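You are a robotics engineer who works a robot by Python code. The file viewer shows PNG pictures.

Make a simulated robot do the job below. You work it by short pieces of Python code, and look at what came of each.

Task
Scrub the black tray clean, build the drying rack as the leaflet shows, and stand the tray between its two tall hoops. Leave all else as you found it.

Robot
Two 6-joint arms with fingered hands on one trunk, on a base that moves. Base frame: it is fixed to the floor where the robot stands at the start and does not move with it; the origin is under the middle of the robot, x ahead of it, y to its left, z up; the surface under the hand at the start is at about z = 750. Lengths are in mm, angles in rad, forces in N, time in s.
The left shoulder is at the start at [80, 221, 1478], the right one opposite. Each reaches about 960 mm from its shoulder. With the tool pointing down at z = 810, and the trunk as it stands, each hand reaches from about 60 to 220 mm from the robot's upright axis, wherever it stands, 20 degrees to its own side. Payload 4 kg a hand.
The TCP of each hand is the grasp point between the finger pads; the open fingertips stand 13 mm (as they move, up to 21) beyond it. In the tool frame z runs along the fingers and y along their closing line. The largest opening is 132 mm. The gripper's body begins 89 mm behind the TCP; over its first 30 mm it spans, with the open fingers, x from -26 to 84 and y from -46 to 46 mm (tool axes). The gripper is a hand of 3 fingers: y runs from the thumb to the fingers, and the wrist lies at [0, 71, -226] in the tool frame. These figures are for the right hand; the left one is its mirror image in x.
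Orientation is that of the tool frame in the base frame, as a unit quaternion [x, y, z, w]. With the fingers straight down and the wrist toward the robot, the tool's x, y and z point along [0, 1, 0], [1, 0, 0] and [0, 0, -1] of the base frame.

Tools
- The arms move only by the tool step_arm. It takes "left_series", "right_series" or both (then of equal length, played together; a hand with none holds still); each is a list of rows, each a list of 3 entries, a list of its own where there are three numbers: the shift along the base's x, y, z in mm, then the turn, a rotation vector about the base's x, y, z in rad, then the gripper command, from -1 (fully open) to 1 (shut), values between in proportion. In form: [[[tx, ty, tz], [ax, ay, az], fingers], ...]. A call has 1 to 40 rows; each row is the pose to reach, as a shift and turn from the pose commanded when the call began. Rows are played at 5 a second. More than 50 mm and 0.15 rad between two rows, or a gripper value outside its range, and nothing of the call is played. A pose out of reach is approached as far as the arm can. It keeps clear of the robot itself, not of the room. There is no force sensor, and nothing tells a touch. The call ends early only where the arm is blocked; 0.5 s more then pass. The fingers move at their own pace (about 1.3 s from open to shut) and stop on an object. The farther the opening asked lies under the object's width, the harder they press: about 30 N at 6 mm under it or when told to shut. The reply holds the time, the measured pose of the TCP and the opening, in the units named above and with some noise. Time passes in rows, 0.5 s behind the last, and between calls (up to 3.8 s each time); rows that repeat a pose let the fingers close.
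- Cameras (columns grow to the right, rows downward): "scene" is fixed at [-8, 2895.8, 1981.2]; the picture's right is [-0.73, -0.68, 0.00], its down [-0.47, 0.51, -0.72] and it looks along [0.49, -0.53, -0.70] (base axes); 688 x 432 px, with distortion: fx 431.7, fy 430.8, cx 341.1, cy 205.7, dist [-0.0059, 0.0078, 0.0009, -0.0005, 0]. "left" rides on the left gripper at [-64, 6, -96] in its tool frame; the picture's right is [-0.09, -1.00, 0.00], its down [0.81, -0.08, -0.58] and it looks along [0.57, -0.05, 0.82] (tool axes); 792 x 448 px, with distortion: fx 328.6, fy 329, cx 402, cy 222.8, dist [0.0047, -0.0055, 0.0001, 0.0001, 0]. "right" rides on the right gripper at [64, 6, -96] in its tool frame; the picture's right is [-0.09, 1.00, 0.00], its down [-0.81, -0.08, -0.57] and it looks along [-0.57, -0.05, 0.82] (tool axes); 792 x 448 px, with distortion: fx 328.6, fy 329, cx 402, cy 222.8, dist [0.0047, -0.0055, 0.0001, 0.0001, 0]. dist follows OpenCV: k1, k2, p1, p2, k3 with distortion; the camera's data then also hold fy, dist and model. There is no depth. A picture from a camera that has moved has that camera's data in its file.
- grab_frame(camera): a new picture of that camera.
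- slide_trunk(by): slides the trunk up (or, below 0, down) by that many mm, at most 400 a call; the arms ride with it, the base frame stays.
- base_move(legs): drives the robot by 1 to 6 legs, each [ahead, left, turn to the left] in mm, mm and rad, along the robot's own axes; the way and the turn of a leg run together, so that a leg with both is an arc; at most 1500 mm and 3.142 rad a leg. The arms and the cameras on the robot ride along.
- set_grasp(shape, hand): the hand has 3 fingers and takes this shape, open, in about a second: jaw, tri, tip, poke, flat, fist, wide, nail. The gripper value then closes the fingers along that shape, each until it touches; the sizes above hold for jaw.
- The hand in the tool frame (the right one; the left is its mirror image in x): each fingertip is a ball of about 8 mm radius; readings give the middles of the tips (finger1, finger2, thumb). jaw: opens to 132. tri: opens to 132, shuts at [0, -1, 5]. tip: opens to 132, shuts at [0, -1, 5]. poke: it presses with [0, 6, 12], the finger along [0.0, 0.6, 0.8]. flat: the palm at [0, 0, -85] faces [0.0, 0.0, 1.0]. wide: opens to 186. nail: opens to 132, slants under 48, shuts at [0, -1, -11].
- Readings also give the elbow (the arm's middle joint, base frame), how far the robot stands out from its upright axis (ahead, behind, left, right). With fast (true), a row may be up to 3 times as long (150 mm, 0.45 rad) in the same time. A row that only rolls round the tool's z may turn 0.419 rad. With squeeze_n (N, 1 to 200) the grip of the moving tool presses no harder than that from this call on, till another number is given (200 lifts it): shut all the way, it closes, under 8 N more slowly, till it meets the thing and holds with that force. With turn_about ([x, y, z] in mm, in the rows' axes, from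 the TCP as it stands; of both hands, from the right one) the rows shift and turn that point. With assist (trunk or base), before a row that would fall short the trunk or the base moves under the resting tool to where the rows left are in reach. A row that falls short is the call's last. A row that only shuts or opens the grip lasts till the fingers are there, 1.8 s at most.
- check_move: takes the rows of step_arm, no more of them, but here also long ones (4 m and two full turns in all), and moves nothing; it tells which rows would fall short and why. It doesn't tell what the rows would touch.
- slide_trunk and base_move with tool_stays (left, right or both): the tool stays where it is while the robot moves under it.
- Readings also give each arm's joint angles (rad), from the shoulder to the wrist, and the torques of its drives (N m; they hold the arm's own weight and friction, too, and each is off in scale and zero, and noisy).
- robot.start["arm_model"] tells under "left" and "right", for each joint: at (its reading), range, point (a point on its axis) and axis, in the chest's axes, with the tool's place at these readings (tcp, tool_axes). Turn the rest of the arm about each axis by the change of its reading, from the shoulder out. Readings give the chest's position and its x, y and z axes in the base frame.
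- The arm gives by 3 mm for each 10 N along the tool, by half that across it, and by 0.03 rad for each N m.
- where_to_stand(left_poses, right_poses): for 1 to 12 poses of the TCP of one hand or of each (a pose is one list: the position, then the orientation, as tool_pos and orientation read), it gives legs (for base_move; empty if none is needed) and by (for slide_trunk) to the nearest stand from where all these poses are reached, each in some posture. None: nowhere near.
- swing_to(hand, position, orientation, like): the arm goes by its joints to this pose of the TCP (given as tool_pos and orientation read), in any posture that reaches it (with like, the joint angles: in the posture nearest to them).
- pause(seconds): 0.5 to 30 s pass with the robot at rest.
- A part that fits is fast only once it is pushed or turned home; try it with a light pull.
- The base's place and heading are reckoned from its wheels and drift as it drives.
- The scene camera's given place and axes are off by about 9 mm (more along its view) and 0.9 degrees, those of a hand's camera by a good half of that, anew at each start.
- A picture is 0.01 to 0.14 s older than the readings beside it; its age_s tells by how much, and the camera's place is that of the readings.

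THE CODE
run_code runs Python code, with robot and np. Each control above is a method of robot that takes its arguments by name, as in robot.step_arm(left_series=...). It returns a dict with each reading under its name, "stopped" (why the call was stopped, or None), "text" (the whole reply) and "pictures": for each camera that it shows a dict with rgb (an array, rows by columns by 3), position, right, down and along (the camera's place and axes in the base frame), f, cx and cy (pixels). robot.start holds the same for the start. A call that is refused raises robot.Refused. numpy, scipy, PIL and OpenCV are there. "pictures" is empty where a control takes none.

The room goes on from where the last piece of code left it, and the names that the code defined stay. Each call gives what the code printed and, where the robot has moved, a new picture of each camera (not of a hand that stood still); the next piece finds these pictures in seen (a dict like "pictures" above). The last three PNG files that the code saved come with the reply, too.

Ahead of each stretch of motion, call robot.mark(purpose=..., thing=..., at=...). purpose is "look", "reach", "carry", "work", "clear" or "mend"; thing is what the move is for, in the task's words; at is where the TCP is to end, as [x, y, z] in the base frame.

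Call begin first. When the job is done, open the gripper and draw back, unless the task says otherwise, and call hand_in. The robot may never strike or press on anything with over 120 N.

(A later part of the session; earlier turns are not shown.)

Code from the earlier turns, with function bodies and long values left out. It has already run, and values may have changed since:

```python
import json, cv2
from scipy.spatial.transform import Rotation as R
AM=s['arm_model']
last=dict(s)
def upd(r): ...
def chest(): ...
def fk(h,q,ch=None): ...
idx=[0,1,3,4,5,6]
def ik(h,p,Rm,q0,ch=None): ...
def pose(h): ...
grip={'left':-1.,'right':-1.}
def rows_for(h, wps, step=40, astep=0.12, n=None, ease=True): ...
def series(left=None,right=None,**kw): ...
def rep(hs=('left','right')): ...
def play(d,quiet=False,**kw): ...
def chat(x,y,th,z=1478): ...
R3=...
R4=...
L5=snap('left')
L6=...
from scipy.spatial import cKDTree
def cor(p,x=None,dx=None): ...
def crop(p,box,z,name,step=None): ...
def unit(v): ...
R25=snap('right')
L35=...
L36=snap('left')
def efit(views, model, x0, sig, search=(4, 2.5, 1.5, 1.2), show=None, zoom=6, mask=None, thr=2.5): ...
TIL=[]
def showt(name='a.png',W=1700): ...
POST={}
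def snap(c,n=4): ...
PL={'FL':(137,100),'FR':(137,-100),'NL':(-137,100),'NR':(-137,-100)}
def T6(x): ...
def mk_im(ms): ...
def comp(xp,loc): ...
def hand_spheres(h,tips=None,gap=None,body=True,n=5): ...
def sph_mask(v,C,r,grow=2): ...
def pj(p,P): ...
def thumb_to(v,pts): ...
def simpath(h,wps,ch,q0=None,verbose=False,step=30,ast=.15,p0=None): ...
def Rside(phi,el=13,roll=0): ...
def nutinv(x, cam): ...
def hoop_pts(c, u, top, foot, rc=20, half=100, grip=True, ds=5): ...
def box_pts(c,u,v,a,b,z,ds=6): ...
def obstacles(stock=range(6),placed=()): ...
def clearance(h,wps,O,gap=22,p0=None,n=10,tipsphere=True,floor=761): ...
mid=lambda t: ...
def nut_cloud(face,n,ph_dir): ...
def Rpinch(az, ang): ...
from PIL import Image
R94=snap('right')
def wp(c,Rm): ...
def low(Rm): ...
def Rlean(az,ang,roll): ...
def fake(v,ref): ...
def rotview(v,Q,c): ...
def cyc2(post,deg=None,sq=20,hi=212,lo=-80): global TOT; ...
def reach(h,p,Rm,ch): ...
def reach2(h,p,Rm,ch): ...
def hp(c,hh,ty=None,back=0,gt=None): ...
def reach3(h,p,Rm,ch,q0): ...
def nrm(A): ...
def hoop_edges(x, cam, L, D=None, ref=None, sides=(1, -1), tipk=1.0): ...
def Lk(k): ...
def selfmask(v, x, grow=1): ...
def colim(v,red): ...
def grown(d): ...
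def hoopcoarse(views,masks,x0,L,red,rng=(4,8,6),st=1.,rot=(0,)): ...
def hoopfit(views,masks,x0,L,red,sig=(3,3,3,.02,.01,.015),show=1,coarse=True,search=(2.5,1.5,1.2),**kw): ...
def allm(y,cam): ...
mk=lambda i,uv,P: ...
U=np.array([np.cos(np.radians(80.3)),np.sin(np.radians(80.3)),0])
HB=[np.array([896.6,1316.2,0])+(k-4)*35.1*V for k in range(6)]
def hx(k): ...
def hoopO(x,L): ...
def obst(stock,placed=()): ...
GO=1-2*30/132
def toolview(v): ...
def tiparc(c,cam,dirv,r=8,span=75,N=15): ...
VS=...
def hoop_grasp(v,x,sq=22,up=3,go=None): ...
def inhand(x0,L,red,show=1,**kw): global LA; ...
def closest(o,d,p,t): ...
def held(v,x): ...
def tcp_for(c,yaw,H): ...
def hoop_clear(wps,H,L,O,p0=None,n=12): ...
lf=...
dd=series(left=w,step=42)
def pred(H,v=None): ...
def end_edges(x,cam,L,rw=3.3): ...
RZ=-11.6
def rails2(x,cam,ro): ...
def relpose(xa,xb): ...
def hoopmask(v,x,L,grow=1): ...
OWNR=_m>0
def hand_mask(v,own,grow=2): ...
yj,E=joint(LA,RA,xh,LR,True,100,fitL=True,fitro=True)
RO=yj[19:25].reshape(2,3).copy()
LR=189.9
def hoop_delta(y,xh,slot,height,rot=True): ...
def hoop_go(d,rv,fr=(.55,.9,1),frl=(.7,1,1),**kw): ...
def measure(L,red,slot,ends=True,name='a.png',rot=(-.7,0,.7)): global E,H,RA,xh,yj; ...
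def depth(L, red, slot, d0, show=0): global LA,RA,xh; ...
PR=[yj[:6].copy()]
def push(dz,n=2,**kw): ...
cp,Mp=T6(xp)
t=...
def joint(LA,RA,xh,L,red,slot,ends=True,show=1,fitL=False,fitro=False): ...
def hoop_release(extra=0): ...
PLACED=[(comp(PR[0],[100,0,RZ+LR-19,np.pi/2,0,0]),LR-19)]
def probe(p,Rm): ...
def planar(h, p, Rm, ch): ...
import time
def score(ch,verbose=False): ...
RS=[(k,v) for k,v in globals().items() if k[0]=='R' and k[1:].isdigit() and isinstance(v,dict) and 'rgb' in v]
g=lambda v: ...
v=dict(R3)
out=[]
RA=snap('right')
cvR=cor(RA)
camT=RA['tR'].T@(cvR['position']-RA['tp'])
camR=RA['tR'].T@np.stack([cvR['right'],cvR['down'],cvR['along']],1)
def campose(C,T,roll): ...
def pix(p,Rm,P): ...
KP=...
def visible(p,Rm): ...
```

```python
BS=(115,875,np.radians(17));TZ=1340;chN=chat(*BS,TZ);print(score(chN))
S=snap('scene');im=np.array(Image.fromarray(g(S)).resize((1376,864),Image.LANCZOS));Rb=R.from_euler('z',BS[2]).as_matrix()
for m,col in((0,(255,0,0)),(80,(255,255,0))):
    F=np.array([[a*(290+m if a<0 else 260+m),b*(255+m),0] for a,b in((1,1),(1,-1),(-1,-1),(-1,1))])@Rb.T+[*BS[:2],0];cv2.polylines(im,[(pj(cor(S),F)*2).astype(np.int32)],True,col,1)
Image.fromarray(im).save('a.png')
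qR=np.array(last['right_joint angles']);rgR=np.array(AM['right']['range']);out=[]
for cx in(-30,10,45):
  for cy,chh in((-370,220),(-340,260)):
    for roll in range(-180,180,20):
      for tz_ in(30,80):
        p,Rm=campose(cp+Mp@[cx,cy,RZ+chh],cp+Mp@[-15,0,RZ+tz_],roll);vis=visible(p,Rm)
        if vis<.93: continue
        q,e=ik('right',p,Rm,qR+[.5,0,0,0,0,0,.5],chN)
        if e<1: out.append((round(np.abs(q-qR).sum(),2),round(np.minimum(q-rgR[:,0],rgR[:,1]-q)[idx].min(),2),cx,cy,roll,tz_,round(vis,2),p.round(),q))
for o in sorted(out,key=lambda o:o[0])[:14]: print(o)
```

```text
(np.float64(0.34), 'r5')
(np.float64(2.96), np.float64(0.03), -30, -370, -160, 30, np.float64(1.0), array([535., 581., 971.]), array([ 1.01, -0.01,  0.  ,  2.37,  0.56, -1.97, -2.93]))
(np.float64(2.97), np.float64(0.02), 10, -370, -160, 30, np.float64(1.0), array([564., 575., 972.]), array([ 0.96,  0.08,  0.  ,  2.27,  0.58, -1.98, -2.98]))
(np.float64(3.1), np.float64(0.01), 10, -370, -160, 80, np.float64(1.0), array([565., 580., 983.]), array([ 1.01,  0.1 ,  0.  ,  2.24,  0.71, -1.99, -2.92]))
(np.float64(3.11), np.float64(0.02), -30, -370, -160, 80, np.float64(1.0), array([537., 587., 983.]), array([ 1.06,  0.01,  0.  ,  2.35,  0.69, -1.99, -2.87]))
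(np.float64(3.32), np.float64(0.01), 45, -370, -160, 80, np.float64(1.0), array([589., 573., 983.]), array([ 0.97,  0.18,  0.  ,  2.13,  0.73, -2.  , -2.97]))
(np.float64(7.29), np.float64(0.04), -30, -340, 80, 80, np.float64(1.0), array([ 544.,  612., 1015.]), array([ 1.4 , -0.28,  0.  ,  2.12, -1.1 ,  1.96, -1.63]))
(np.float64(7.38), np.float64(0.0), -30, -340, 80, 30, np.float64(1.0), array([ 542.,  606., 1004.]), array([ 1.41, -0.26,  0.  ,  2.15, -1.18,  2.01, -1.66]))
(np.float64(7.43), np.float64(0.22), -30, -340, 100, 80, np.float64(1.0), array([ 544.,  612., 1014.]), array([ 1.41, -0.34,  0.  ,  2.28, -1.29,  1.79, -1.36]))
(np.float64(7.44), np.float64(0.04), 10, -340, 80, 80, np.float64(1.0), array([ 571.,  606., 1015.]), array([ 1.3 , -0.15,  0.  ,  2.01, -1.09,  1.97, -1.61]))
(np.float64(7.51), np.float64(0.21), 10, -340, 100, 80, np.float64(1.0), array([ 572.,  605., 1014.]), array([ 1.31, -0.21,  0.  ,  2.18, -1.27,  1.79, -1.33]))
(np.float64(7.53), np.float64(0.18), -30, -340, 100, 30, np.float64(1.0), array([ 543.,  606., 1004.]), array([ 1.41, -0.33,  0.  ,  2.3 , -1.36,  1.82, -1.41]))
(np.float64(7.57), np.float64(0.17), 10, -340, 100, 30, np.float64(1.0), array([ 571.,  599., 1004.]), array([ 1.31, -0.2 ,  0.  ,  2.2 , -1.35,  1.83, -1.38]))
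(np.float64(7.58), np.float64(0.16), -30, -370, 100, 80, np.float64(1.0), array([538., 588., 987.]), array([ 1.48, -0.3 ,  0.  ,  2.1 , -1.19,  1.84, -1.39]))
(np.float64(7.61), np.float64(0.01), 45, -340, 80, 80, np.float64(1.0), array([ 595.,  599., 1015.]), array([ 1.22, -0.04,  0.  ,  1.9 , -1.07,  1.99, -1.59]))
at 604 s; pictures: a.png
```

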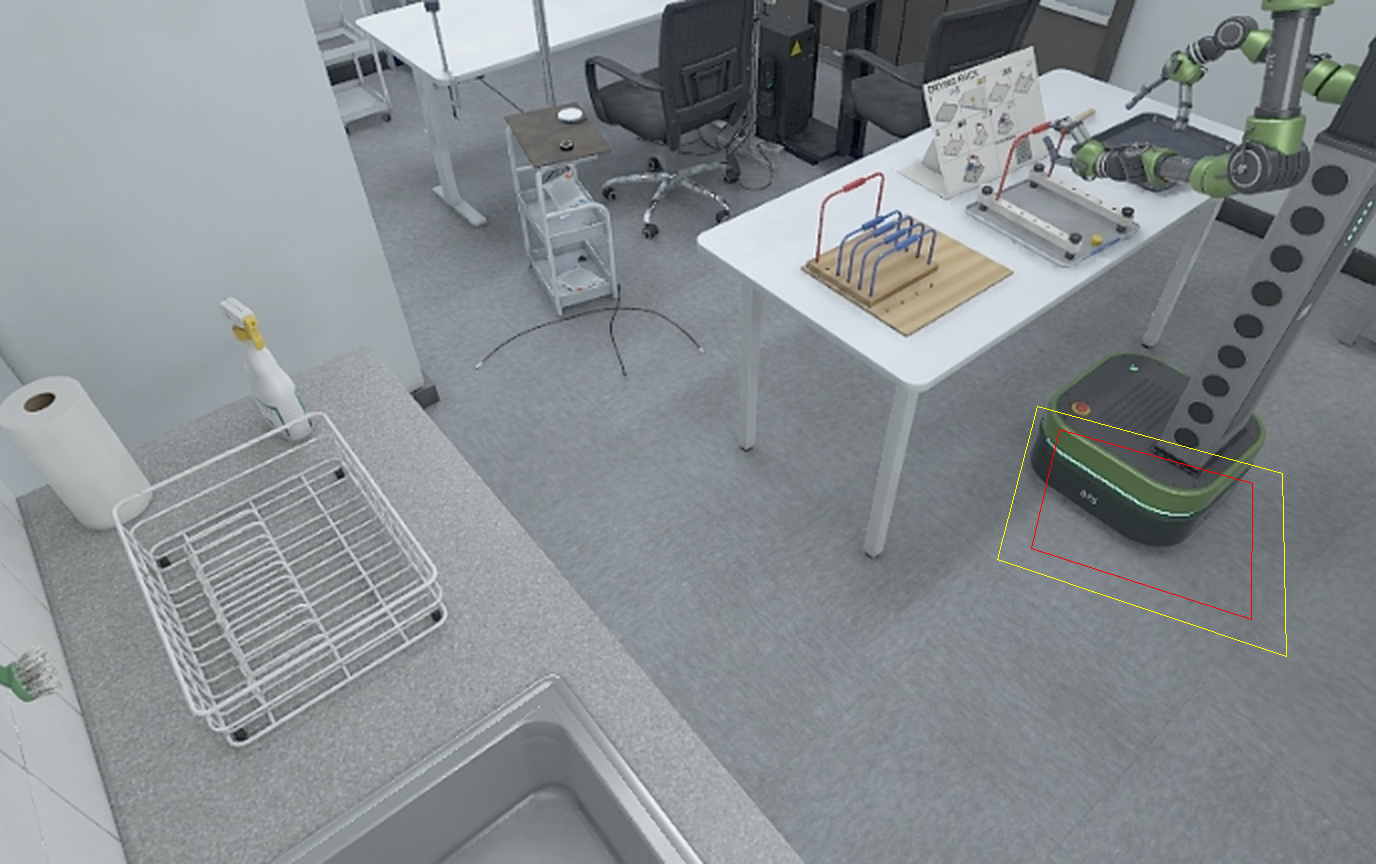

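```python
rs=np.random.RandomState(1);out=[];t0=time.time()
while time.time()-t0<40:
    cx,cy,chh=rs.uniform(-35,48),rs.uniform(-420,-320),rs.uniform(140,240);roll=rs.uniform(-180,-90);tx,tz_=rs.uniform(-80,110),rs.uniform(-20,130)
    p,Rm=campose(cp+Mp@[cx,cy,RZ+chh],cp+Mp@[tx,0,RZ+tz_],roll)
    if visible(p,Rm)<.99: continue
    q,e=ik('right',p,Rm,np.array([1,0,0,2.2,.6,-1.8,-2.8]),chN)
    if e<1: out.append((round(np.minimum(q-rgR[:,0],rgR[:,1]-q)[idx].min(),2),round(np.abs(q-qR).sum(),2),np.round([cx,cy,chh,roll,tx,tz_]),p.round(),q))
print(len(out))
for o in sorted(out,key=lambda o:-o[0])[:16]: print(o)
```

```text
87
(np.float64(0.18), np.float64(2.97), array([  -9., -364.,  226., -171.,   78.,  118.]), array([580., 583., 998.]), array([ 1.07, -0.02,  0.  ,  2.38,  0.72, -1.75, -2.82]))
(np.float64(0.17), np.float64(2.69), array([ -12., -356.,  169., -156.,   32.,   37.]), array([566., 594., 933.]), array([ 0.98, -0.03,  0.  ,  2.22,  0.57, -1.83, -2.83]))
(np.float64(0.16), np.float64(2.98), array([  16., -356.,  150., -159.,   57.,   85.]), array([594., 593., 933.]), array([ 1.03,  0.01,  0.  ,  2.09,  0.75, -1.74, -2.84]))
(np.float64(0.15), np.float64(3.08), array([   2., -382.,  238., -165.,  105.,   95.]), array([ 588.,  558., 1002.]), array([ 1.06,  0.08,  0.  ,  2.32,  0.62, -1.86, -2.75]))
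(np.float64(0.15), np.float64(3.13), array([  11., -383.,  204., -165.,   58.,  119.]), array([583., 566., 983.]), array([ 1.11,  0.06,  0.  ,  2.21,  0.81, -1.83, -2.86]))
(np.float64(0.14), np.float64(2.94), array([  -1., -346.,  169., -152.,   35.,   69.]), array([578., 605., 941.]), array([ 0.97,  0.01,  0.  ,  2.17,  0.62, -1.86, -2.74]))
(np.float64(0.14), np.float64(2.99), array([ -24., -378.,  167., -153.,   48.,   58.]), array([557., 575., 939.]), array([ 1.09, -0.02,  0.  ,  2.19,  0.64, -1.86, -2.78]))
(np.float64(0.14), np.float64(2.66), array([   5., -340.,  180., -165.,   43.,   93.]), array([587., 609., 955.]), array([ 0.99, -0.05,  0.  ,  2.25,  0.73, -1.72, -2.87]))
(np.float64(0.14), np.float64(2.98), array([ -12., -359.,  207., -163.,   16.,   98.]), array([562., 595., 977.]), array([ 1.04, -0.01,  0.  ,  2.31,  0.73, -1.87, -2.86]))
(np.float64(0.14), np.float64(3.01), array([  27., -358.,  228., -165.,   54.,  118.]), array([600., 586., 998.]), array([ 0.99,  0.11,  0.  ,  2.24,  0.72, -1.87, -2.81]))
(np.float64(0.14), np.float64(2.86), array([ -20., -348.,  194., -161.,   -1.,   82.]), array([554., 607., 963.]), array([ 1.01, -0.04,  0.  ,  2.31,  0.69, -1.87, -2.86]))
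(np.float64(0.13), np.float64(2.81), array([ -29., -323.,  197., -162.,  -32.,   92.]), array([544., 635., 965.]), array([ 0.95, -0.09,  0.  ,  2.36,  0.7 , -1.87, -2.87]))
(np.float64(0.13), np.float64(3.04), array([ -31., -384.,  217., -173.,   88.,  120.]), array([560., 566., 994.]), array([ 1.19, -0.08,  0.  ,  2.39,  0.79, -1.72, -2.87]))
(np.float64(0.13), np.float64(2.96), array([  22., -354.,  217., -160.,   58.,   99.]), array([598., 590., 985.]), array([ 0.96,  0.09,  0.  ,  2.23,  0.65, -1.88, -2.77]))
(np.float64(0.13), np.float64(3.29), array([  -2., -386.,  140., -158.,   51.,  108.]), array([572., 568., 934.]), array([ 1.16,  0.01,  0.  ,  2.04,  0.87, -1.79, -2.88]))
(np.float64(0.13), np.float64(2.94), array([  30., -378.,  207., -165.,   77.,   83.]), array([602., 564., 975.]), array([ 1.03,  0.09,  0.  ,  2.19,  0.69, -1.81, -2.87]))
at 604 s; pictures: none, as the robot has not moved
```

```python
out=[];t0=time.time();O=np.vstack([obst([],PLACED),lf]);Sg=hand_spheres('right',gap=132);tree=cKDTree(O[:,:3])
while time.time()-t0<45:
    cx,cy,chh=rs.uniform(86,100),rs.uniform(-385,-325),rs.uniform(160,235);roll=rs.uniform(-180,-140);tx,tz_=rs.uniform(-30,130),rs.uniform(20,130)
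    p,Rm=campose(cp+Mp@[cx,cy,RZ+chh],cp+Mp@[tx,0,RZ+tz_],roll)
    if visible(p,Rm)<.99: continue
    q,e=ik('right',p,Rm,np.array([1,0,0,2.2,.6,-1.8,-2.8]),chN)
    if e<1: out.append((round(np.minimum(q-rgR[:,0],rgR[:,1]-q)[idx].min(),2),round(np.abs(q-qR).sum(),2),np.round([cx,cy,chh,roll,tx,tz_]),p.round(),q,round((tree.query(p+Sg[:,:3]@Rm.T)[0]-Sg[:,3]).min())))
print(len(out))
for o in sorted(out,key=lambda o:-o[0])[:12]: print(o)
```

```text
264
(np.float64(0.16), np.float64(3.37), array([  94., -370.,  166., -151.,   89.,   61.]), array([652., 563., 938.]), array([ 0.92,  0.26,  0.  ,  1.84,  0.63, -1.85, -2.83]), 125)
(np.float64(0.16), np.float64(3.34), array([  91., -374.,  209., -160.,   98.,  107.]), array([652., 559., 982.]), array([ 0.96,  0.26,  0.  ,  1.98,  0.72, -1.84, -2.84]), 154)
(np.float64(0.15), np.float64(3.17), array([  94., -365.,  219., -160.,   99.,   83.]), array([656., 564., 983.]), array([ 0.9 ,  0.26,  0.  ,  2.01,  0.62, -1.86, -2.85]), 152)
(np.float64(0.15), np.float64(3.02), array([  97., -337.,  227., -164.,   91.,  102.]), array([662., 591., 990.]), array([ 0.85,  0.24,  0.  ,  2.06,  0.63, -1.82, -2.85]), 138)
(np.float64(0.14), np.float64(3.41), array([  90., -381.,  168., -149.,   92.,   54.]), array([648., 551., 939.]), array([ 0.94,  0.27,  0.  ,  1.83,  0.61, -1.86, -2.83]), 127)
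(np.float64(0.14), np.float64(3.27), array([  96., -354.,  201., -157.,   82.,   91.]), array([655., 577., 971.]), array([ 0.89,  0.26,  0.  ,  1.95,  0.65, -1.87, -2.84]), 146)
(np.float64(0.13), np.float64(2.91), array([  88., -330.,  218., -168.,   90.,  115.]), array([658., 601., 988.]), array([ 0.87,  0.18,  0.  ,  2.1 ,  0.7 , -1.75, -2.87]), 128)
(np.float64(0.13), np.float64(3.33), array([  93., -378.,  218., -164.,   95.,  114.]), array([652., 555., 991.]), array([ 0.97,  0.26,  0.  ,  1.99,  0.75, -1.83, -2.88]), 159)
(np.float64(0.13), np.float64(3.29), array([  88., -384.,  207., -163.,  106.,  102.]), array([650., 549., 980.]), array([ 0.99,  0.24,  0.  ,  1.99,  0.73, -1.81, -2.87]), 155)
(np.float64(0.13), np.float64(3.1), array([  96., -342.,  234., -168.,   89.,  128.]), array([ 660.,  589., 1004.]), array([ 0.89,  0.24,  0.  ,  2.08,  0.73, -1.8 , -2.87]), 141)
(np.float64(0.13), np.float64(3.33), array([  86., -367.,  218., -164.,   75.,  128.]), array([644., 569., 994.]), array([ 0.97,  0.24,  0.  ,  2.02,  0.8 , -1.84, -2.88]), 155)
(np.float64(0.12), np.float64(3.23), array([  96., -343.,  191., -152.,   75.,   70.]), array([655., 586., 957.]), array([ 0.84,  0.26,  0.  ,  1.92,  0.58, -1.89, -2.81]), 138)
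at 604 s; pictures: none, as the robot has not moved
```

```python
def leg_to(x,y,th):
    bx,by,bt=last['robot x, y, heading'];dt=th-bt;d=R.from_euler('z',-bt-dt/2).apply([x-bx,y-by,0])/np.sinc(dt/2/np.pi);return [float(d[0]),float(d[1]),float(dt)]
lg=leg_to(*BS);print(lg)
robot.mark(purpose='reach',thing='second red hoop',at=list(map(float,hp([*HB[5][:2],948],80.3)[0])))
r=upd(robot.base_move(legs=[lg]));print(r['stopped'],r['robot x, y, heading'],r['chest position']);rep()
```

```text
[-79.16102615668257, 122.81488420126715, 0.461705972839036]
None [114.7, 877.5, 0.31] [117.5, 875.7, 1494.1]
left [ 519.4 1149.8  970.8] head 104.6 z [0.944, 0.245, 0.22] gap 30.0 q [-0.436, -0.48, 0.0, 1.696, -1.162, -0.368, 1.319] tq [-0.9, -0.35, -0.26, 5.65, -0.27, -0.12, -0.05]
right [505.5 844.6 963. ] head -81.6 z [-0.064, 0.371, -0.927] gap 131.9 q [0.003, -0.489, 0.0, 2.248, 0.22, -1.014, -2.887] tq [-0.55, 0.37, 0.54, 11.23, 0.22, 0.43, -0.17]
at 606 s; pictures: scene, right, left
```

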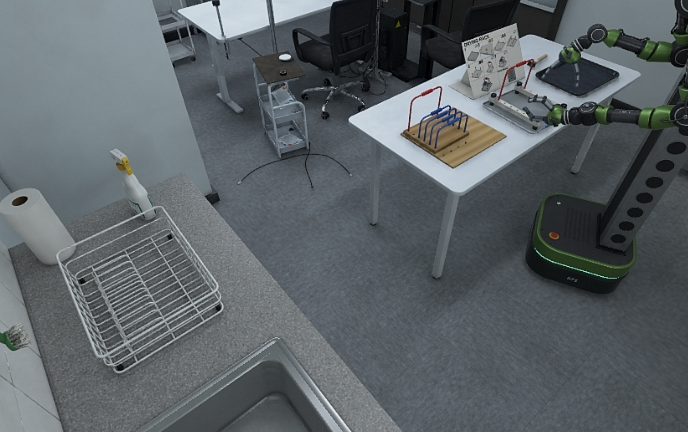

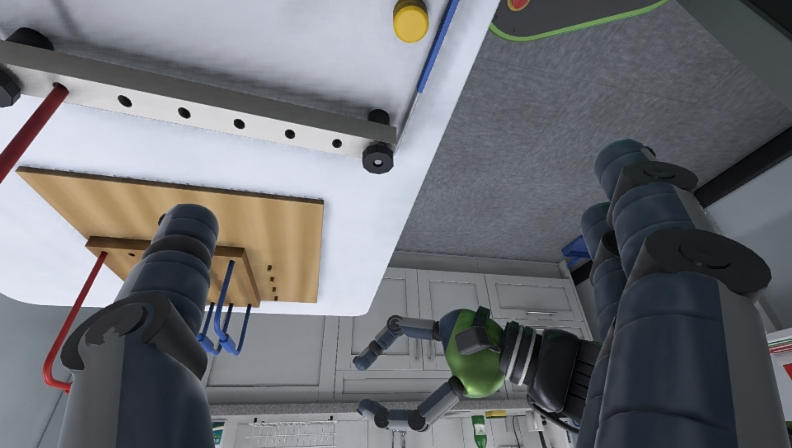

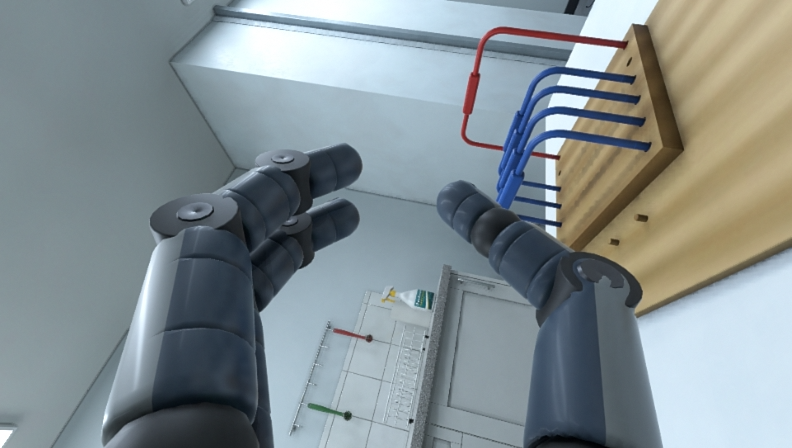

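```python
LA=snap('left');RA=snap('right');TIL.clear()
x5,sd=hoopfit([LA],[hand_mask(LA,LA,3)],hx(5),168,True,rng=(12,12,5),st=1.5,sig=(5,5,3,.03,.005,.01));print(x5[:3],np.degrees(x5[3:]),sd[:3],HB[5])
nuts=np.array([np.array(POST[k])+[0,0,-3] for k in POST])
def panfitR(RA,x0,sig=(6,6,3,.03,.01,.01),search=(12,8,5,3,2,1.2),LA_=None,show=1):
    def mask(i,uv,P):
        nuts=np.array([comp(x0,[*PL[k],-2,0,0,0])[:3] for k in PL]);m=OWNR|sph_mask(RA,nuts,[16]*4,3)
        for x,l in PLACED: m=m|hoopmask(RA,x,l,4)
        if LA_ is not None: m=m|hand_mask(RA,LA_,3)
        cv=cor(RA);w=P-cv['position'];return mk_im([m])(i,uv,P)&(w@cv['along']>.45*np.linalg.norm(w,axis=1))
    p,sd=efit([RA],lambda x,cam:rails2(x,cam,RO),x0,sig,search=search,mask=mask,show=show);print('pan',p[:3],np.degrees(p[3:]),sd[:3]);return p
pR=panfitR(RA,PR[0]);showt('a.png')
```

```text
[ 936.06 1314.72  948.48] [81.45  0.17 -0.19] [2.73 1.23 0.09] [ 931.2  1310.29    0.  ]
pan [621.28 838.6  814.76] [-13.85  -0.18   0.09] [0.26 0.18 0.38]
at 606 s; pictures: a.png
```

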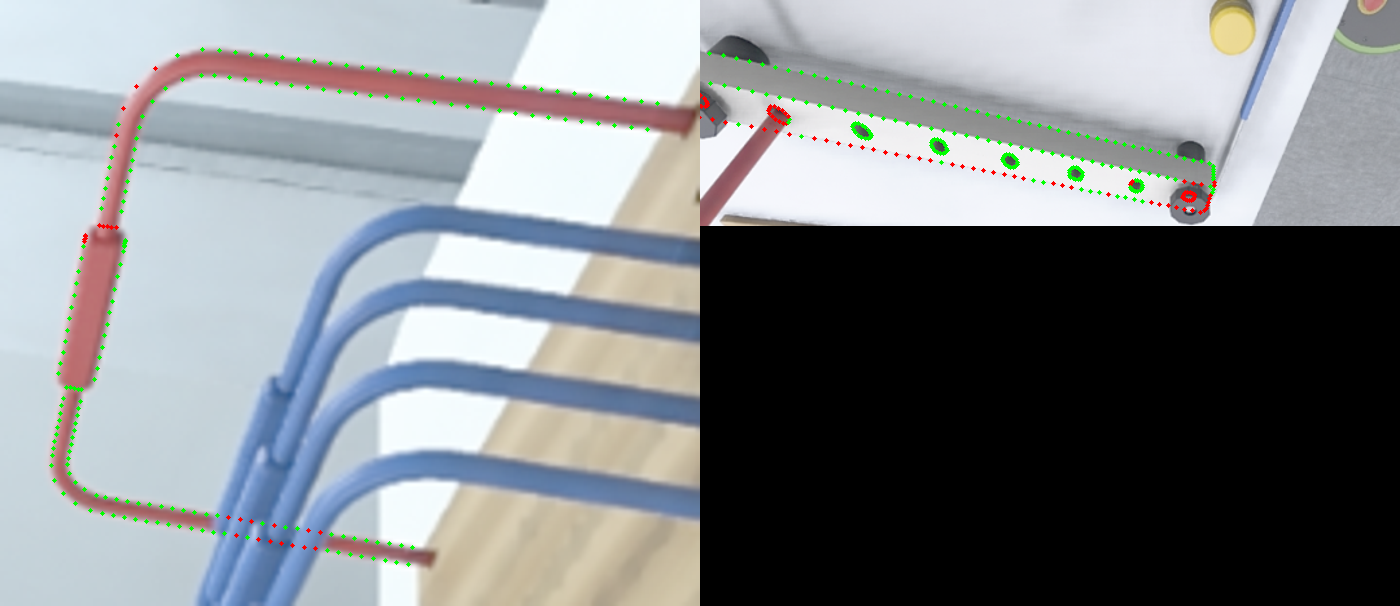

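```python
DZ=155;c=np.array([932.5,1312,948.]);pg,Rg=hp(c+[0,0,11],80.3,back=30);po,Ro=campose(cp+Mp@[94,-360,RZ+205],cp+Mp@[95,0,RZ+88],-158)
pl,_=pose('left');pr,Rr=pose('right')
wl=[(pg+[0,0,DZ],Rg,GO)];wr=[((pr+po)/2+[-25,0,DZ*.6],R.from_rotvec(R.from_matrix(Ro@Rr.T).as_rotvec()*.5).as_matrix()@Rr),(po+[0,0,DZ],Ro)]
O=np.vstack([obst([0,1,2,3,5],PLACED),lf]);clearance('left',wl+[(pg,Rg)],O,gap=31);clearance('right',wr+[(po,Ro)],O,gap=132)
print(simpath('left',wl,chest()),simpath('right',wr,chest()))
dd=series(left=wl,right=wr,step=44);t=robot.check_move(**dd)['text'];print(len(dd['left_series']),t[:300]);assert t.startswith('every')
play(dd,quiet=True);upd(robot.slide_trunk(by=-DZ));rep();print(last['chest position'])
TIL.clear();x5=inhand(np.r_[c,np.radians(80.3),0,0],168,True,rng=(4,5,4),st=.8);RA=snap('right');PR[0]=panfitR(RA,pR,search=(8,5,3,2,1.2),LA_=LA);showt('a.png')
```

```text
((np.float64(116.3), np.float64(0.6), [0.0, -48.0, -47.0], [745.0, 1261.0, 877.0]), np.float64(155.0))
((np.float64(10.5), np.float64(1.0), [0.0, -48.0, -47.0], [859.0, 1323.0, 882.0]), np.float64(134.2))
((np.float64(86.3), np.float64(0.8), [0.0, -74.0, 4.0], [700.0, 731.0, 973.0]), np.float64(194.7))
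((np.float64(96.3), np.float64(0.1), [0.0, -74.0, 4.0], [699.0, 727.0, 971.0]), np.float64(282.8))
((np.float64(144.4), np.float64(1.0), [0.0, -84.0, -30.0], [863.0, 491.0, 889.0]), np.float64(178.0))
(np.float64(0.7129692096998994), [array([ 0.11,  0.67,  0.  ,  0.86,  0.66, -0.82, -0.87])]) (None, [])
11 right hand would fall short: row 3, 4, 5, 6, 7, 8, 9, 10, 11 (row 3: the arm would meet the robot's body; short by 32.0 mm and 0.052 rad; another posture of the arm reaches the last pose; with assist the robot looks for a place from which the rows are in reach)
left fingertips at the last pose, as n
Traceback (most recent call last):
  File "code295", line 6, in <module>
    dd=series(left=wl,right=wr,step=44);t=robot.check_move(**dd)['text'];print(len(dd['left_series']),t[:300]);assert t.startswith('every')
                                                                                                                      ~~~~~~~~~~~~^^^^^^^^^
AssertionError
at 606 s; pictures: scene
```

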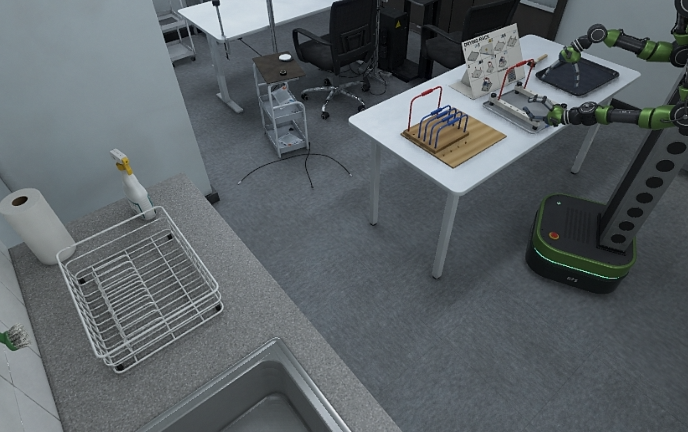

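```python
ch=chest();qa=np.array(last['right_joint angles']);qb,e=ik('right',po+[0,0,DZ],Ro,np.array([.9,.26,0,1.95,.65,-1.85,-2.84]),ch);print(qb,e)
def jway(h,qa,qb,ch,n=5,lead=None):
    out=[]
    for t in np.arange(1,n+1)/n:
        f=np.full(7,t)
        for j,pw in (lead or {}).items(): f[j]=t**pw
        out.append(fk(h,qa+(qb-qa)*f,ch)[:2])
    return out
wr=jway('right',qa,qb,ch,n=6,lead={0:1.15,1:.9});wr[-1]=(po+[0,0,DZ],Ro);print([np.round(w_[0]) for w_ in wr])
clearance('right',wr+[(po,Ro)],O,gap=132,n=4)
dd=series(left=wl,right=wr,step=44);t=robot.check_move(**dd)['text'];print(len(dd['left_series']),t[:300])
```

```text
[ 0.92  0.26  0.    1.98  0.64 -1.85 -2.83] 1.0675626178555997e-08
[array([556., 836., 983.]), array([ 598.,  809., 1005.]), array([ 633.,  766., 1030.]), array([ 656.,  709., 1060.]), array([ 665.,  643., 1093.]), array([ 656.,  570., 1128.])]
((np.float64(68.8), np.float64(1.0), [0.0, -84.0, -30.0], [716.0, 811.0, 980.0]), np.float64(189.9))
((np.float64(33.0), np.float64(1.0), [0.0, -77.0, -5.0], [712.0, 795.0, 980.0]), np.float64(211.2))
((np.float64(21.3), np.float64(0.5), [0.0, -74.0, 4.0], [710.0, 783.0, 980.0]), np.float64(229.9))
((np.float64(35.3), np.float64(0.2), [0.0, -74.0, 4.0], [704.0, 749.0, 975.0]), np.float64(252.5))
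((np.float64(82.1), np.float64(0.2), [0.0, -74.0, 4.0], [700.0, 731.0, 973.0]), np.float64(279.0))
((np.float64(149.6), np.float64(0.2), [0.0, -74.0, 4.0], [698.0, 724.0, 968.0]), np.float64(308.9))
((np.float64(144.4), np.float64(1.0), [0.0, -84.0, -30.0], [863.0, 491.0, 889.0]), np.float64(178.0))
11 every row is in reach
left fingertips at the last pose, as now bent (base frame): [[903.0, 1302.0, 1137.0], [906.0, 1326.0, 1136.0], [905.0, 1314.0, 1090.0]]
right fingertips at the last pose, as now bent (base frame): [[584.0, 587.0, 1141.0], [593.0, 604.0, 1154.0], [725.0, 554.0, 1103.0]]
at 606 s; pictures: scene
```

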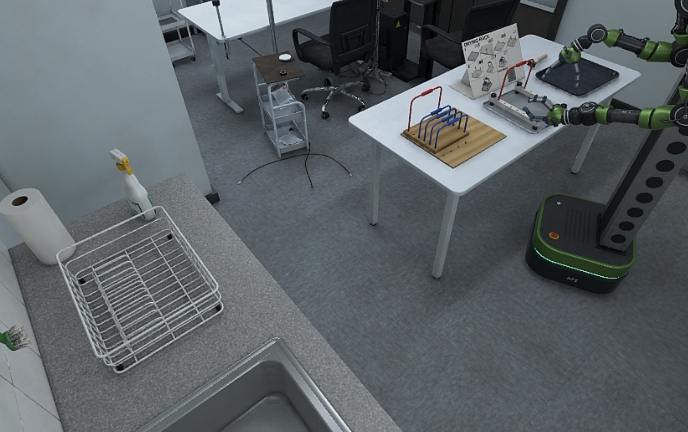

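```python
wr=jway('right',qa,qb,ch,n=6,lead={0:.95,1:1,3:1.3});wr[-1]=(po+[0,0,DZ],Ro);cl=clearance('right',wr,O,gap=132,n=4)
dd=series(left=wl,right=wr,step=44);t=robot.check_move(**dd)['text'];print(len(dd['left_series']),t[:200]);assert t.startswith('every') and cl>35
play(dd,quiet=True);upd(robot.slide_trunk(by=-DZ));rep();print(last['chest position'])
TIL.clear();x5=inhand(np.r_[c,np.radians(80.3),0,0],168,True,rng=(4,5,4),st=.8);RA=snap('right');PR[0]=panfitR(RA,pR,search=(8,5,3,2,1.2),LA_=LA);showt('a.png')
```

```text
((np.float64(66.6), np.float64(1.0), [0.0, -84.0, -30.0], [711.0, 791.0, 980.0]), np.float64(190.0))
((np.float64(33.0), np.float64(1.0), [0.0, -77.0, -5.0], [710.0, 783.0, 980.0]), np.float64(210.7))
((np.float64(24.7), np.float64(0.8), [0.0, -74.0, 4.0], [703.0, 745.0, 975.0]), np.float64(229.5))
((np.float64(36.6), np.float64(0.2), [0.0, -74.0, 4.0], [701.0, 736.0, 975.0]), np.float64(251.8))
((np.float64(89.5), np.float64(0.2), [0.0, -74.0, 4.0], [699.0, 727.0, 971.0]), np.float64(278.1))
((np.float64(154.5), np.float64(0.2), [0.0, -74.0, 4.0], [698.0, 724.0, 968.0]), np.float64(308.3))
11 every row is in reach
left fingertips at the last pose, as now bent (base frame): [[903.0, 1302.0, 1137.0], [906.0, 1326.0, 1136.0], [905.0, 1314.0, 1090.0]]
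right fingertips at the last pose, as now 
Traceback (most recent call last):
  File "code297", line 2, in <module>
    dd=series(left=wl,right=wr,step=44);t=robot.check_move(**dd)['text'];print(len(dd['left_series']),t[:200]);assert t.startswith('every') and cl>35
                                                                                                                      ^^^^^^^^^^^^^^^^^^^^^^^^^^^^^^^
AssertionError
at 606 s; pictures: scene
```

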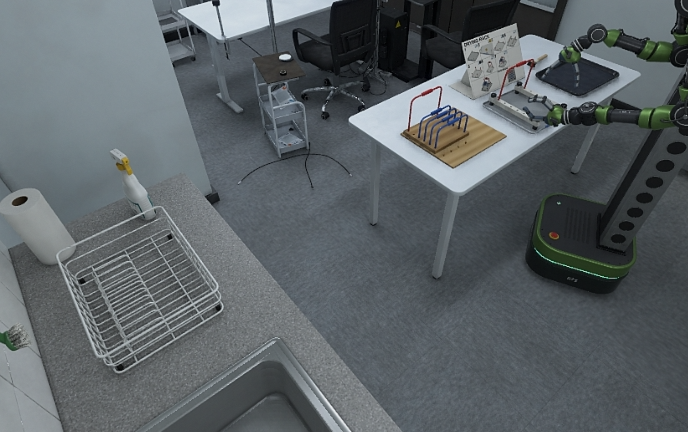

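```python
wr=jway('right',qa,qb,ch,n=6);wr=[(w_[0]+[-a*.3,0,a],w_[1]) for w_,a in zip(wr,(14,28,32,24,12,0))];wr[-1]=(po+[0,0,DZ],Ro);cl=clearance('right',wr,O,gap=132,n=4)
dd=series(left=wl,right=wr,step=44);t=robot.check_move(**dd)['text'];print(len(dd['left_series']),t[:200]);assert t.startswith('every') and cl>35
play(dd,quiet=True);upd(robot.slide_trunk(by=-DZ));rep();print(last['chest position'])
TIL.clear();x5=inhand(np.r_[c,np.radians(80.3),0,0],168,True,rng=(4,5,4),st=.8);RA=snap('right');PR[0]=panfitR(RA,pR,search=(8,5,3,2,1.2),LA_=LA);showt('a.png')
```

```text
((np.float64(77.0), np.float64(1.0), [0.0, -84.0, -30.0], [712.0, 795.0, 980.0]), np.float64(192.0))
((np.float64(52.5), np.float64(1.0), [0.0, -74.0, 4.0], [710.0, 783.0, 980.0]), np.float64(218.5))
((np.float64(48.7), np.float64(0.8), [0.0, -74.0, 4.0], [704.0, 749.0, 975.0]), np.float64(247.0))
((np.float64(55.1), np.float64(0.2), [0.0, -74.0, 4.0], [701.0, 736.0, 975.0]), np.float64(271.5))
((np.float64(95.7), np.float64(0.2), [0.0, -74.0, 4.0], [699.0, 727.0, 971.0]), np.float64(291.8))
((np.float64(155.9), np.float64(0.2), [0.0, -74.0, 4.0], [698.0, 724.0, 968.0]), np.float64(314.0))
11 every row is in reach
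left fingertips at the last pose, as now bent (base frame): [[903.0, 1302.0, 1137.0], [906.0, 1326.0, 1136.0], [905.0, 1314.0, 1090.0]]
right fingertips at the last pose, as now 
left [ 900.1 1313.   957.2] head 80.4 z [0.985, -0.166, 0.039] gap 30.1 q [0.103, 0.651, 0.0, 0.906, 0.625, -0.833, -0.833] tq [-0.37, 20.5, -0.41, 6.59, 0.83, 0.36, -0.17]
right [655.6 571.7 974.9] head -119.6 z [-0.064, 0.652, -0.756] gap 131.9 q [0.932, 0.258, 0.0, 1.977, 0.653, -1.859, -2.836] tq [-0.88, 17.06, 0.56, 9.22, 0.3, 0.32, -0.12]
[119.2, 877.7, 1340.4]
hoop [ 930.09 1311.17  947.11] [80.77  0.03  0.06] sd [0.47 0.15 0.05] [0.22 0.04 0.18] tool [ 3.   -9.92 31.4 ]
pan [622.48 839.65 816.19] [-13.54  -0.01   0.01] [0.07 0.23 0.16]
at 612 s; pictures: scene, right, left, a.png
```

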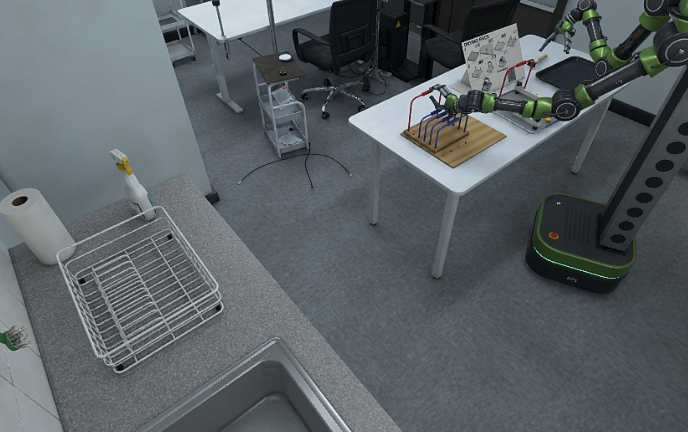

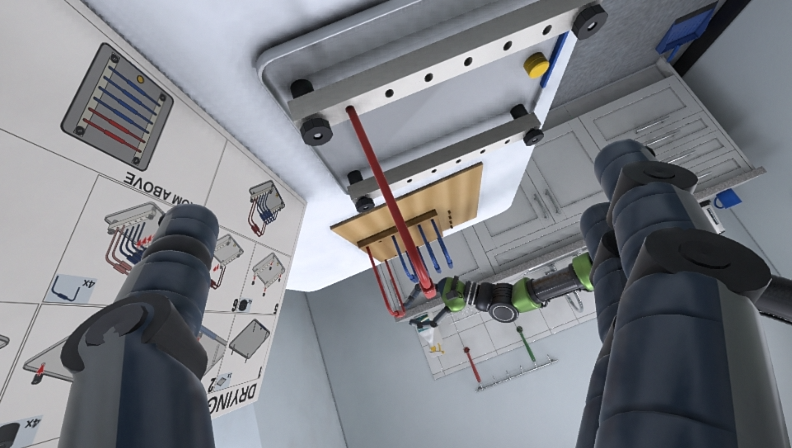

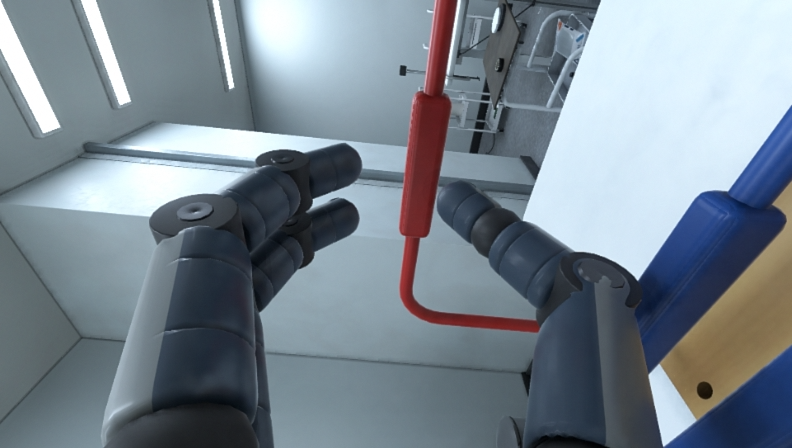

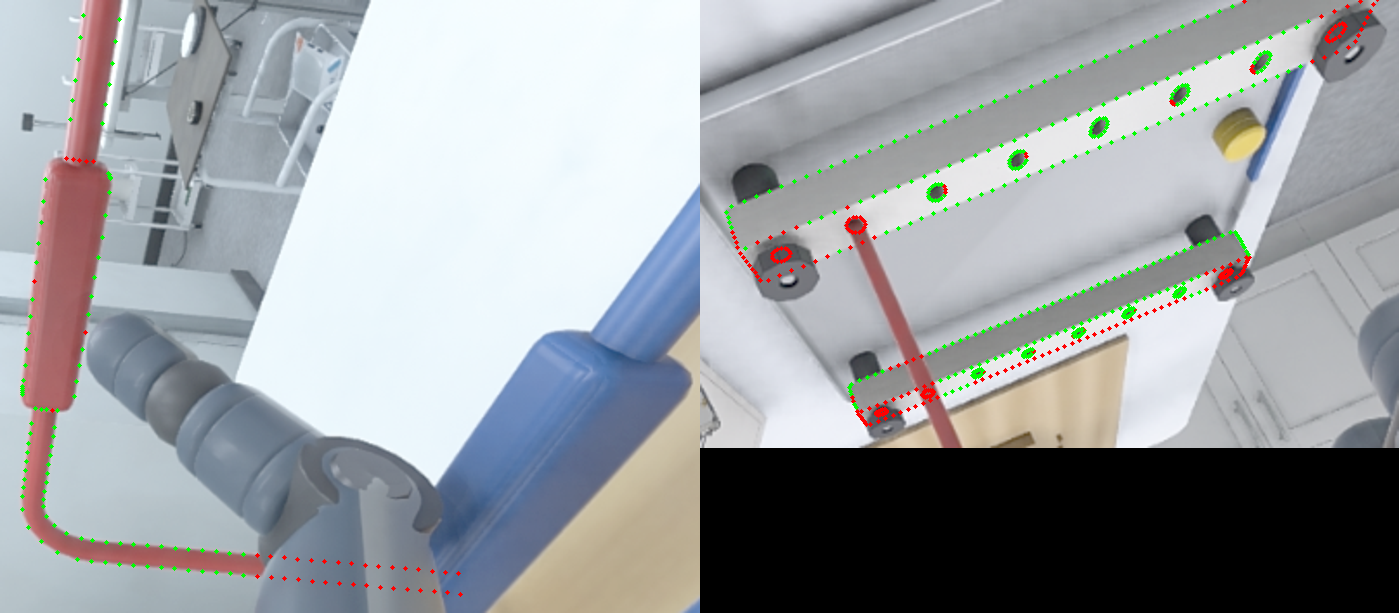

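```python
TY=93;hoop_grasp(LA,x5);TIL.clear();xh=inhand(x5,168,True);showt('a.png');H=held(LA,xh)
xp=PR[0].copy();cp,Mp=T6(xp);PANH=np.degrees(xp[3]);POST={k:cp+Mp@[*PL[k],0] for k in PL};PLACED=[(comp(xp,[100,0,RZ+LR-19,np.pi/2,0,0]),LR-19)]
PP=lambda x,y,z:cp+Mp@[x,y,RZ+z]
c=xh[:3];lift=[(pose('left')[0]+[0,0,z],pose('left')[1]) for z in(8,24)]
w=[tcp_for(c+[0,0,58]-25*U,80.5,H),tcp_for(np.r_[(c-222*U)[:2],1026],80.3,H),tcp_for(PP(62,240,LR+32),PANH+90,H),tcp_for(PP(58,25,LR+24),PANH+90,H),tcp_for(PP(60,0,LR+10),PANH+90,H)]
O=np.vstack([obst([0,1,2,3],PLACED),lf]);hoop_clear(w,H,LR,O,n=25,p0=lift[-1]);clearance('left',lift+w,O,gap=12)
print(simpath('left',lift+w,chest())[0])
```

```text
move [27.6  -3.82 -9.94] [-0.12 -0.67  0.43]
left [ 928.  1309.6  948.1] head 80.7 z [0.985, -0.161, 0.054] gap 19.0 q [0.077, 0.775, 0.0, 0.639, 0.709, -0.691, -0.934] tq [-0.3, 20.81, -0.8, 5.76, 0.48, -0.02, -0.08]
[[-12.4, 15.1, 3.8], [12.5, 15.5, 3.8], [0.1, -13.5, 1.4]]
hoop [ 929.75 1312.37  947.54] [80.79  0.06 -0.25] sd [0.37 0.2  0.03] [0.17 0.03 0.07] tool [2.16 2.07 3.05]
hoop (0.5, 0.04, [947.0, 1409.0, 779.0])
hoop (34.1, 0.04, [942.0, 1380.0, 779.0])
hoop (37.5, 1.0, [710.0, 935.0, 806.0])
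hoop (22.3, 1.0, [657.0, 742.0, 806.0])
hoop (6.1, 1.0, [706.0, 920.0, 806.0])
((np.float64(8.3), np.float64(0.1), [0.0, -41.0, -55.0], [865.0, 1322.0, 882.0]), np.float64(127.9))
((np.float64(16.5), np.float64(0.1), [0.0, -41.0, -55.0], [865.0, 1322.0, 882.0]), np.float64(136.7))
((np.float64(33.8), np.float64(0.1), [0.0, -41.0, -55.0], [865.0, 1318.0, 882.0]), np.float64(154.5))
((np.float64(66.7), np.float64(0.1), [0.0, -44.0, -45.0], [860.0, 1290.0, 882.0]), np.float64(187.3))
((np.float64(116.9), np.float64(0.3), [-70.0, 6.0, -104.0], [742.0, 909.0, 965.0]), np.float64(205.8))
((np.float64(32.1), np.float64(1.0), [0.0, -14.0, 4.0], [722.0, 840.0, 980.0]), np.float64(198.2))
((np.float64(25.1), np.float64(1.0), [0.0, -14.0, 4.0], [716.0, 813.0, 980.0]), np.float64(184.2))
0.5799543802263496
at 614 s; pictures: scene, left, a.png
```

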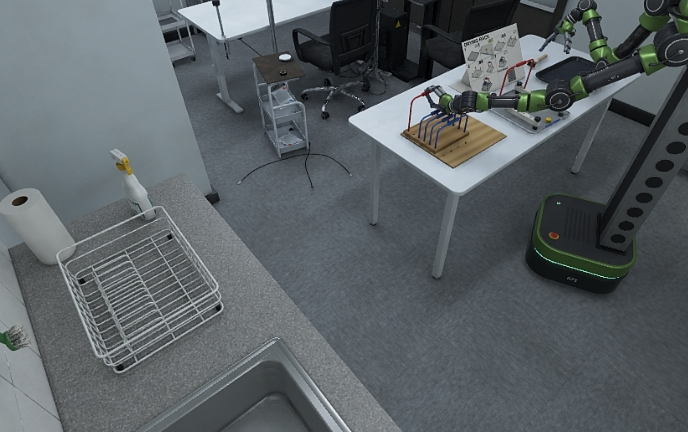

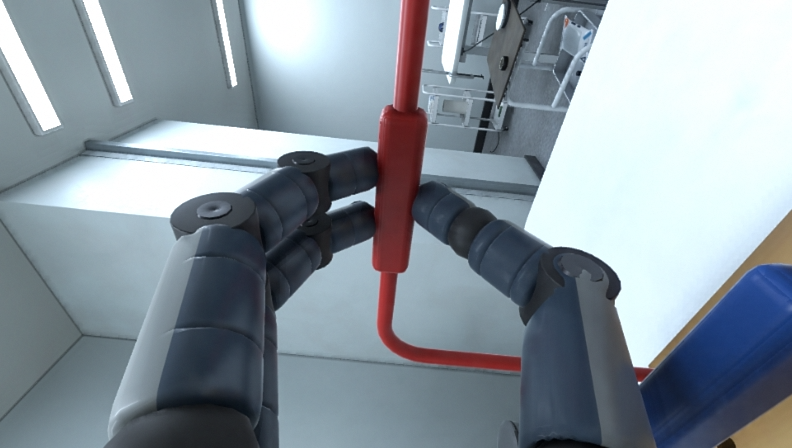

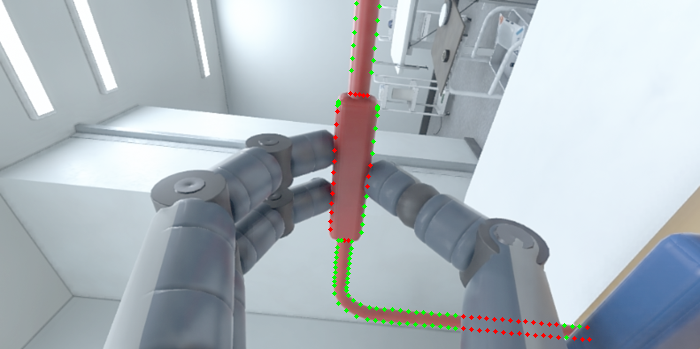

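```python
def path_rows(pre,wps,h='left',step=43,astep=.125,g=None):
    p0,R0=pose(h);keep=list(last[h+'_tool_pos']);kg=grip[h];gs=[kg]*len(pre) if g is None else g
    last[h+'_tool_pos']=list(p0+np.array(pre[-1]));grip[h]=gs[-1]
    try: rows=rows_for(h,wps,step=step,astep=astep)
    finally: last[h+'_tool_pos']=keep;grip[h]=kg
    return {h+'_series':[[list(map(float,p)),[0.,0.,0.],float(gg)] for p,gg in zip(pre,gs)]+[[list(map(float,np.array(r[0])+pre[-1])),r[1],r[2]] for r in rows]}
def run(dd,**kw):
    t=robot.check_move(**dd)['text'];assert t.startswith('every'),t
    return play(dd,**kw)
robot.mark(purpose='carry',thing='second red hoop',at=list(map(float,tcp_for(PP(60,0,LR-19),PANH+90,H)[0])))
run(path_rows([[0,0,z] for z in(4,12,24,38)],w));print(last['left_fingertips'])
measure(LR,True,60,rot=(-2,-1,0,1,2,3,4,5))
```

```text
left [ 677.6  824.4 1003.6] head 76.2 z [0.969, -0.239, 0.055] gap 19.2 q [-0.925, 0.094, 0.0, 1.862, -0.342, -1.087, 0.398] tq [-0.63, 10.75, -0.31, 7.36, -0.17, 0.82, -0.05]
[[-12.2, 13.5, 3.9], [12.5, 15.5, 3.8], [0.1, -13.5, 1.4]]
hoop [ 679.51  819.39 1004.06] [75.5  -0.2   2.26] sd [0.32 0.13 0.03] [0.15 0.03 0.05] tool [-3.73  1.55  3.85]
ends (along rail, across, height): right [-3.78 -5.48 12.89] left [-1.91 -5.53 13.95]
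hoop in pan [ 64.61  -6.9  191.55] [89.35 -0.4   2.25] sd [0.19 0.3  0.15] L 189.87 cam [-4.54  1.67 -2.67] [-0.15 -0.03  0.07] right only [ 64.54  -6.09 191.09]
at 618 s; pictures: scene, left, a.png
```

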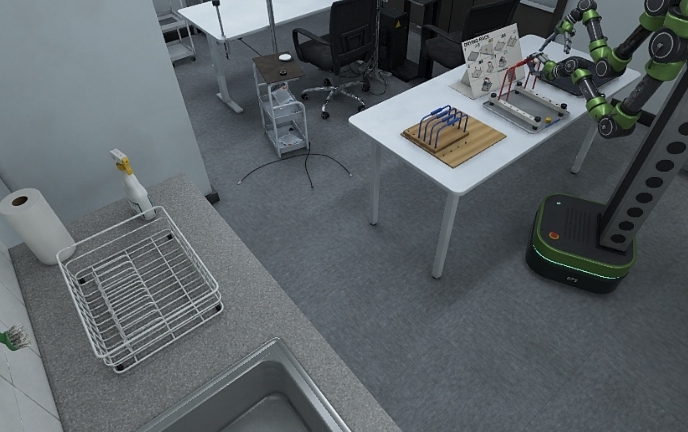

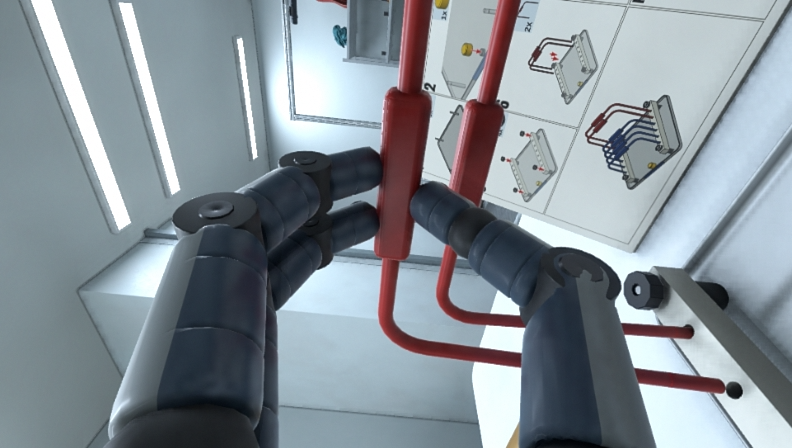

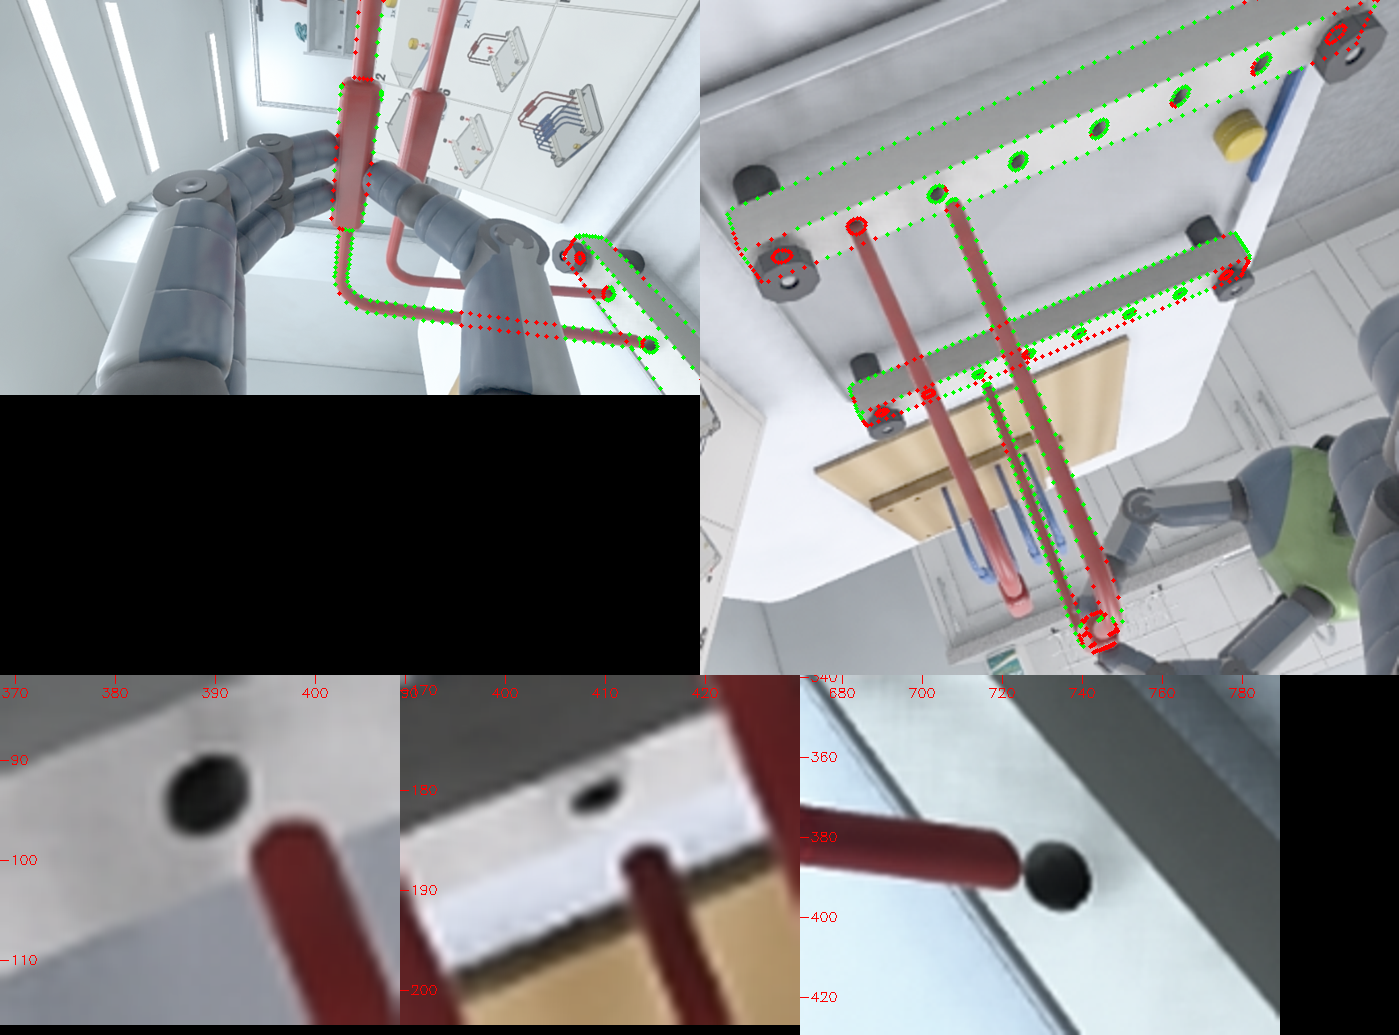

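```python
d,rv=hoop_delta(yj,xh,60,2.8);hoop_go(d,rv,fr=(.35,.7,1),frl=(.7,1,1));measure(LR,True,60)
```

```text
move [ -2.89   7.44 -10.64] [-0.84 -2.11  0.52]
F [0.39 1.22 0.46] [[-12.2, 13.5, 3.9], [12.5, 15.5, 3.8], [0.1, -13.5, 1.4]]
hoop [676.9  827.   993.62] [76.57  0.14  0.2 ] sd [0.34 0.14 0.03] [0.16 0.03 0.04] tool [-3.73  1.48  4.67]
ends (along rail, across, height): right [-0.72 -0.61  3.27] left [-0.92 -0.63  3.05]
hoop in pan [ 60.21  -0.71 181.46] [89.94 -0.04  0.31] sd [0.21 0.33 0.16] L 189.90 cam [-5.05  2.31 -3.18] [-0.18 -0.07  0.22] right only [ 60.15   0.81 180.68]
at 620 s; pictures: scene, left, a.png
```

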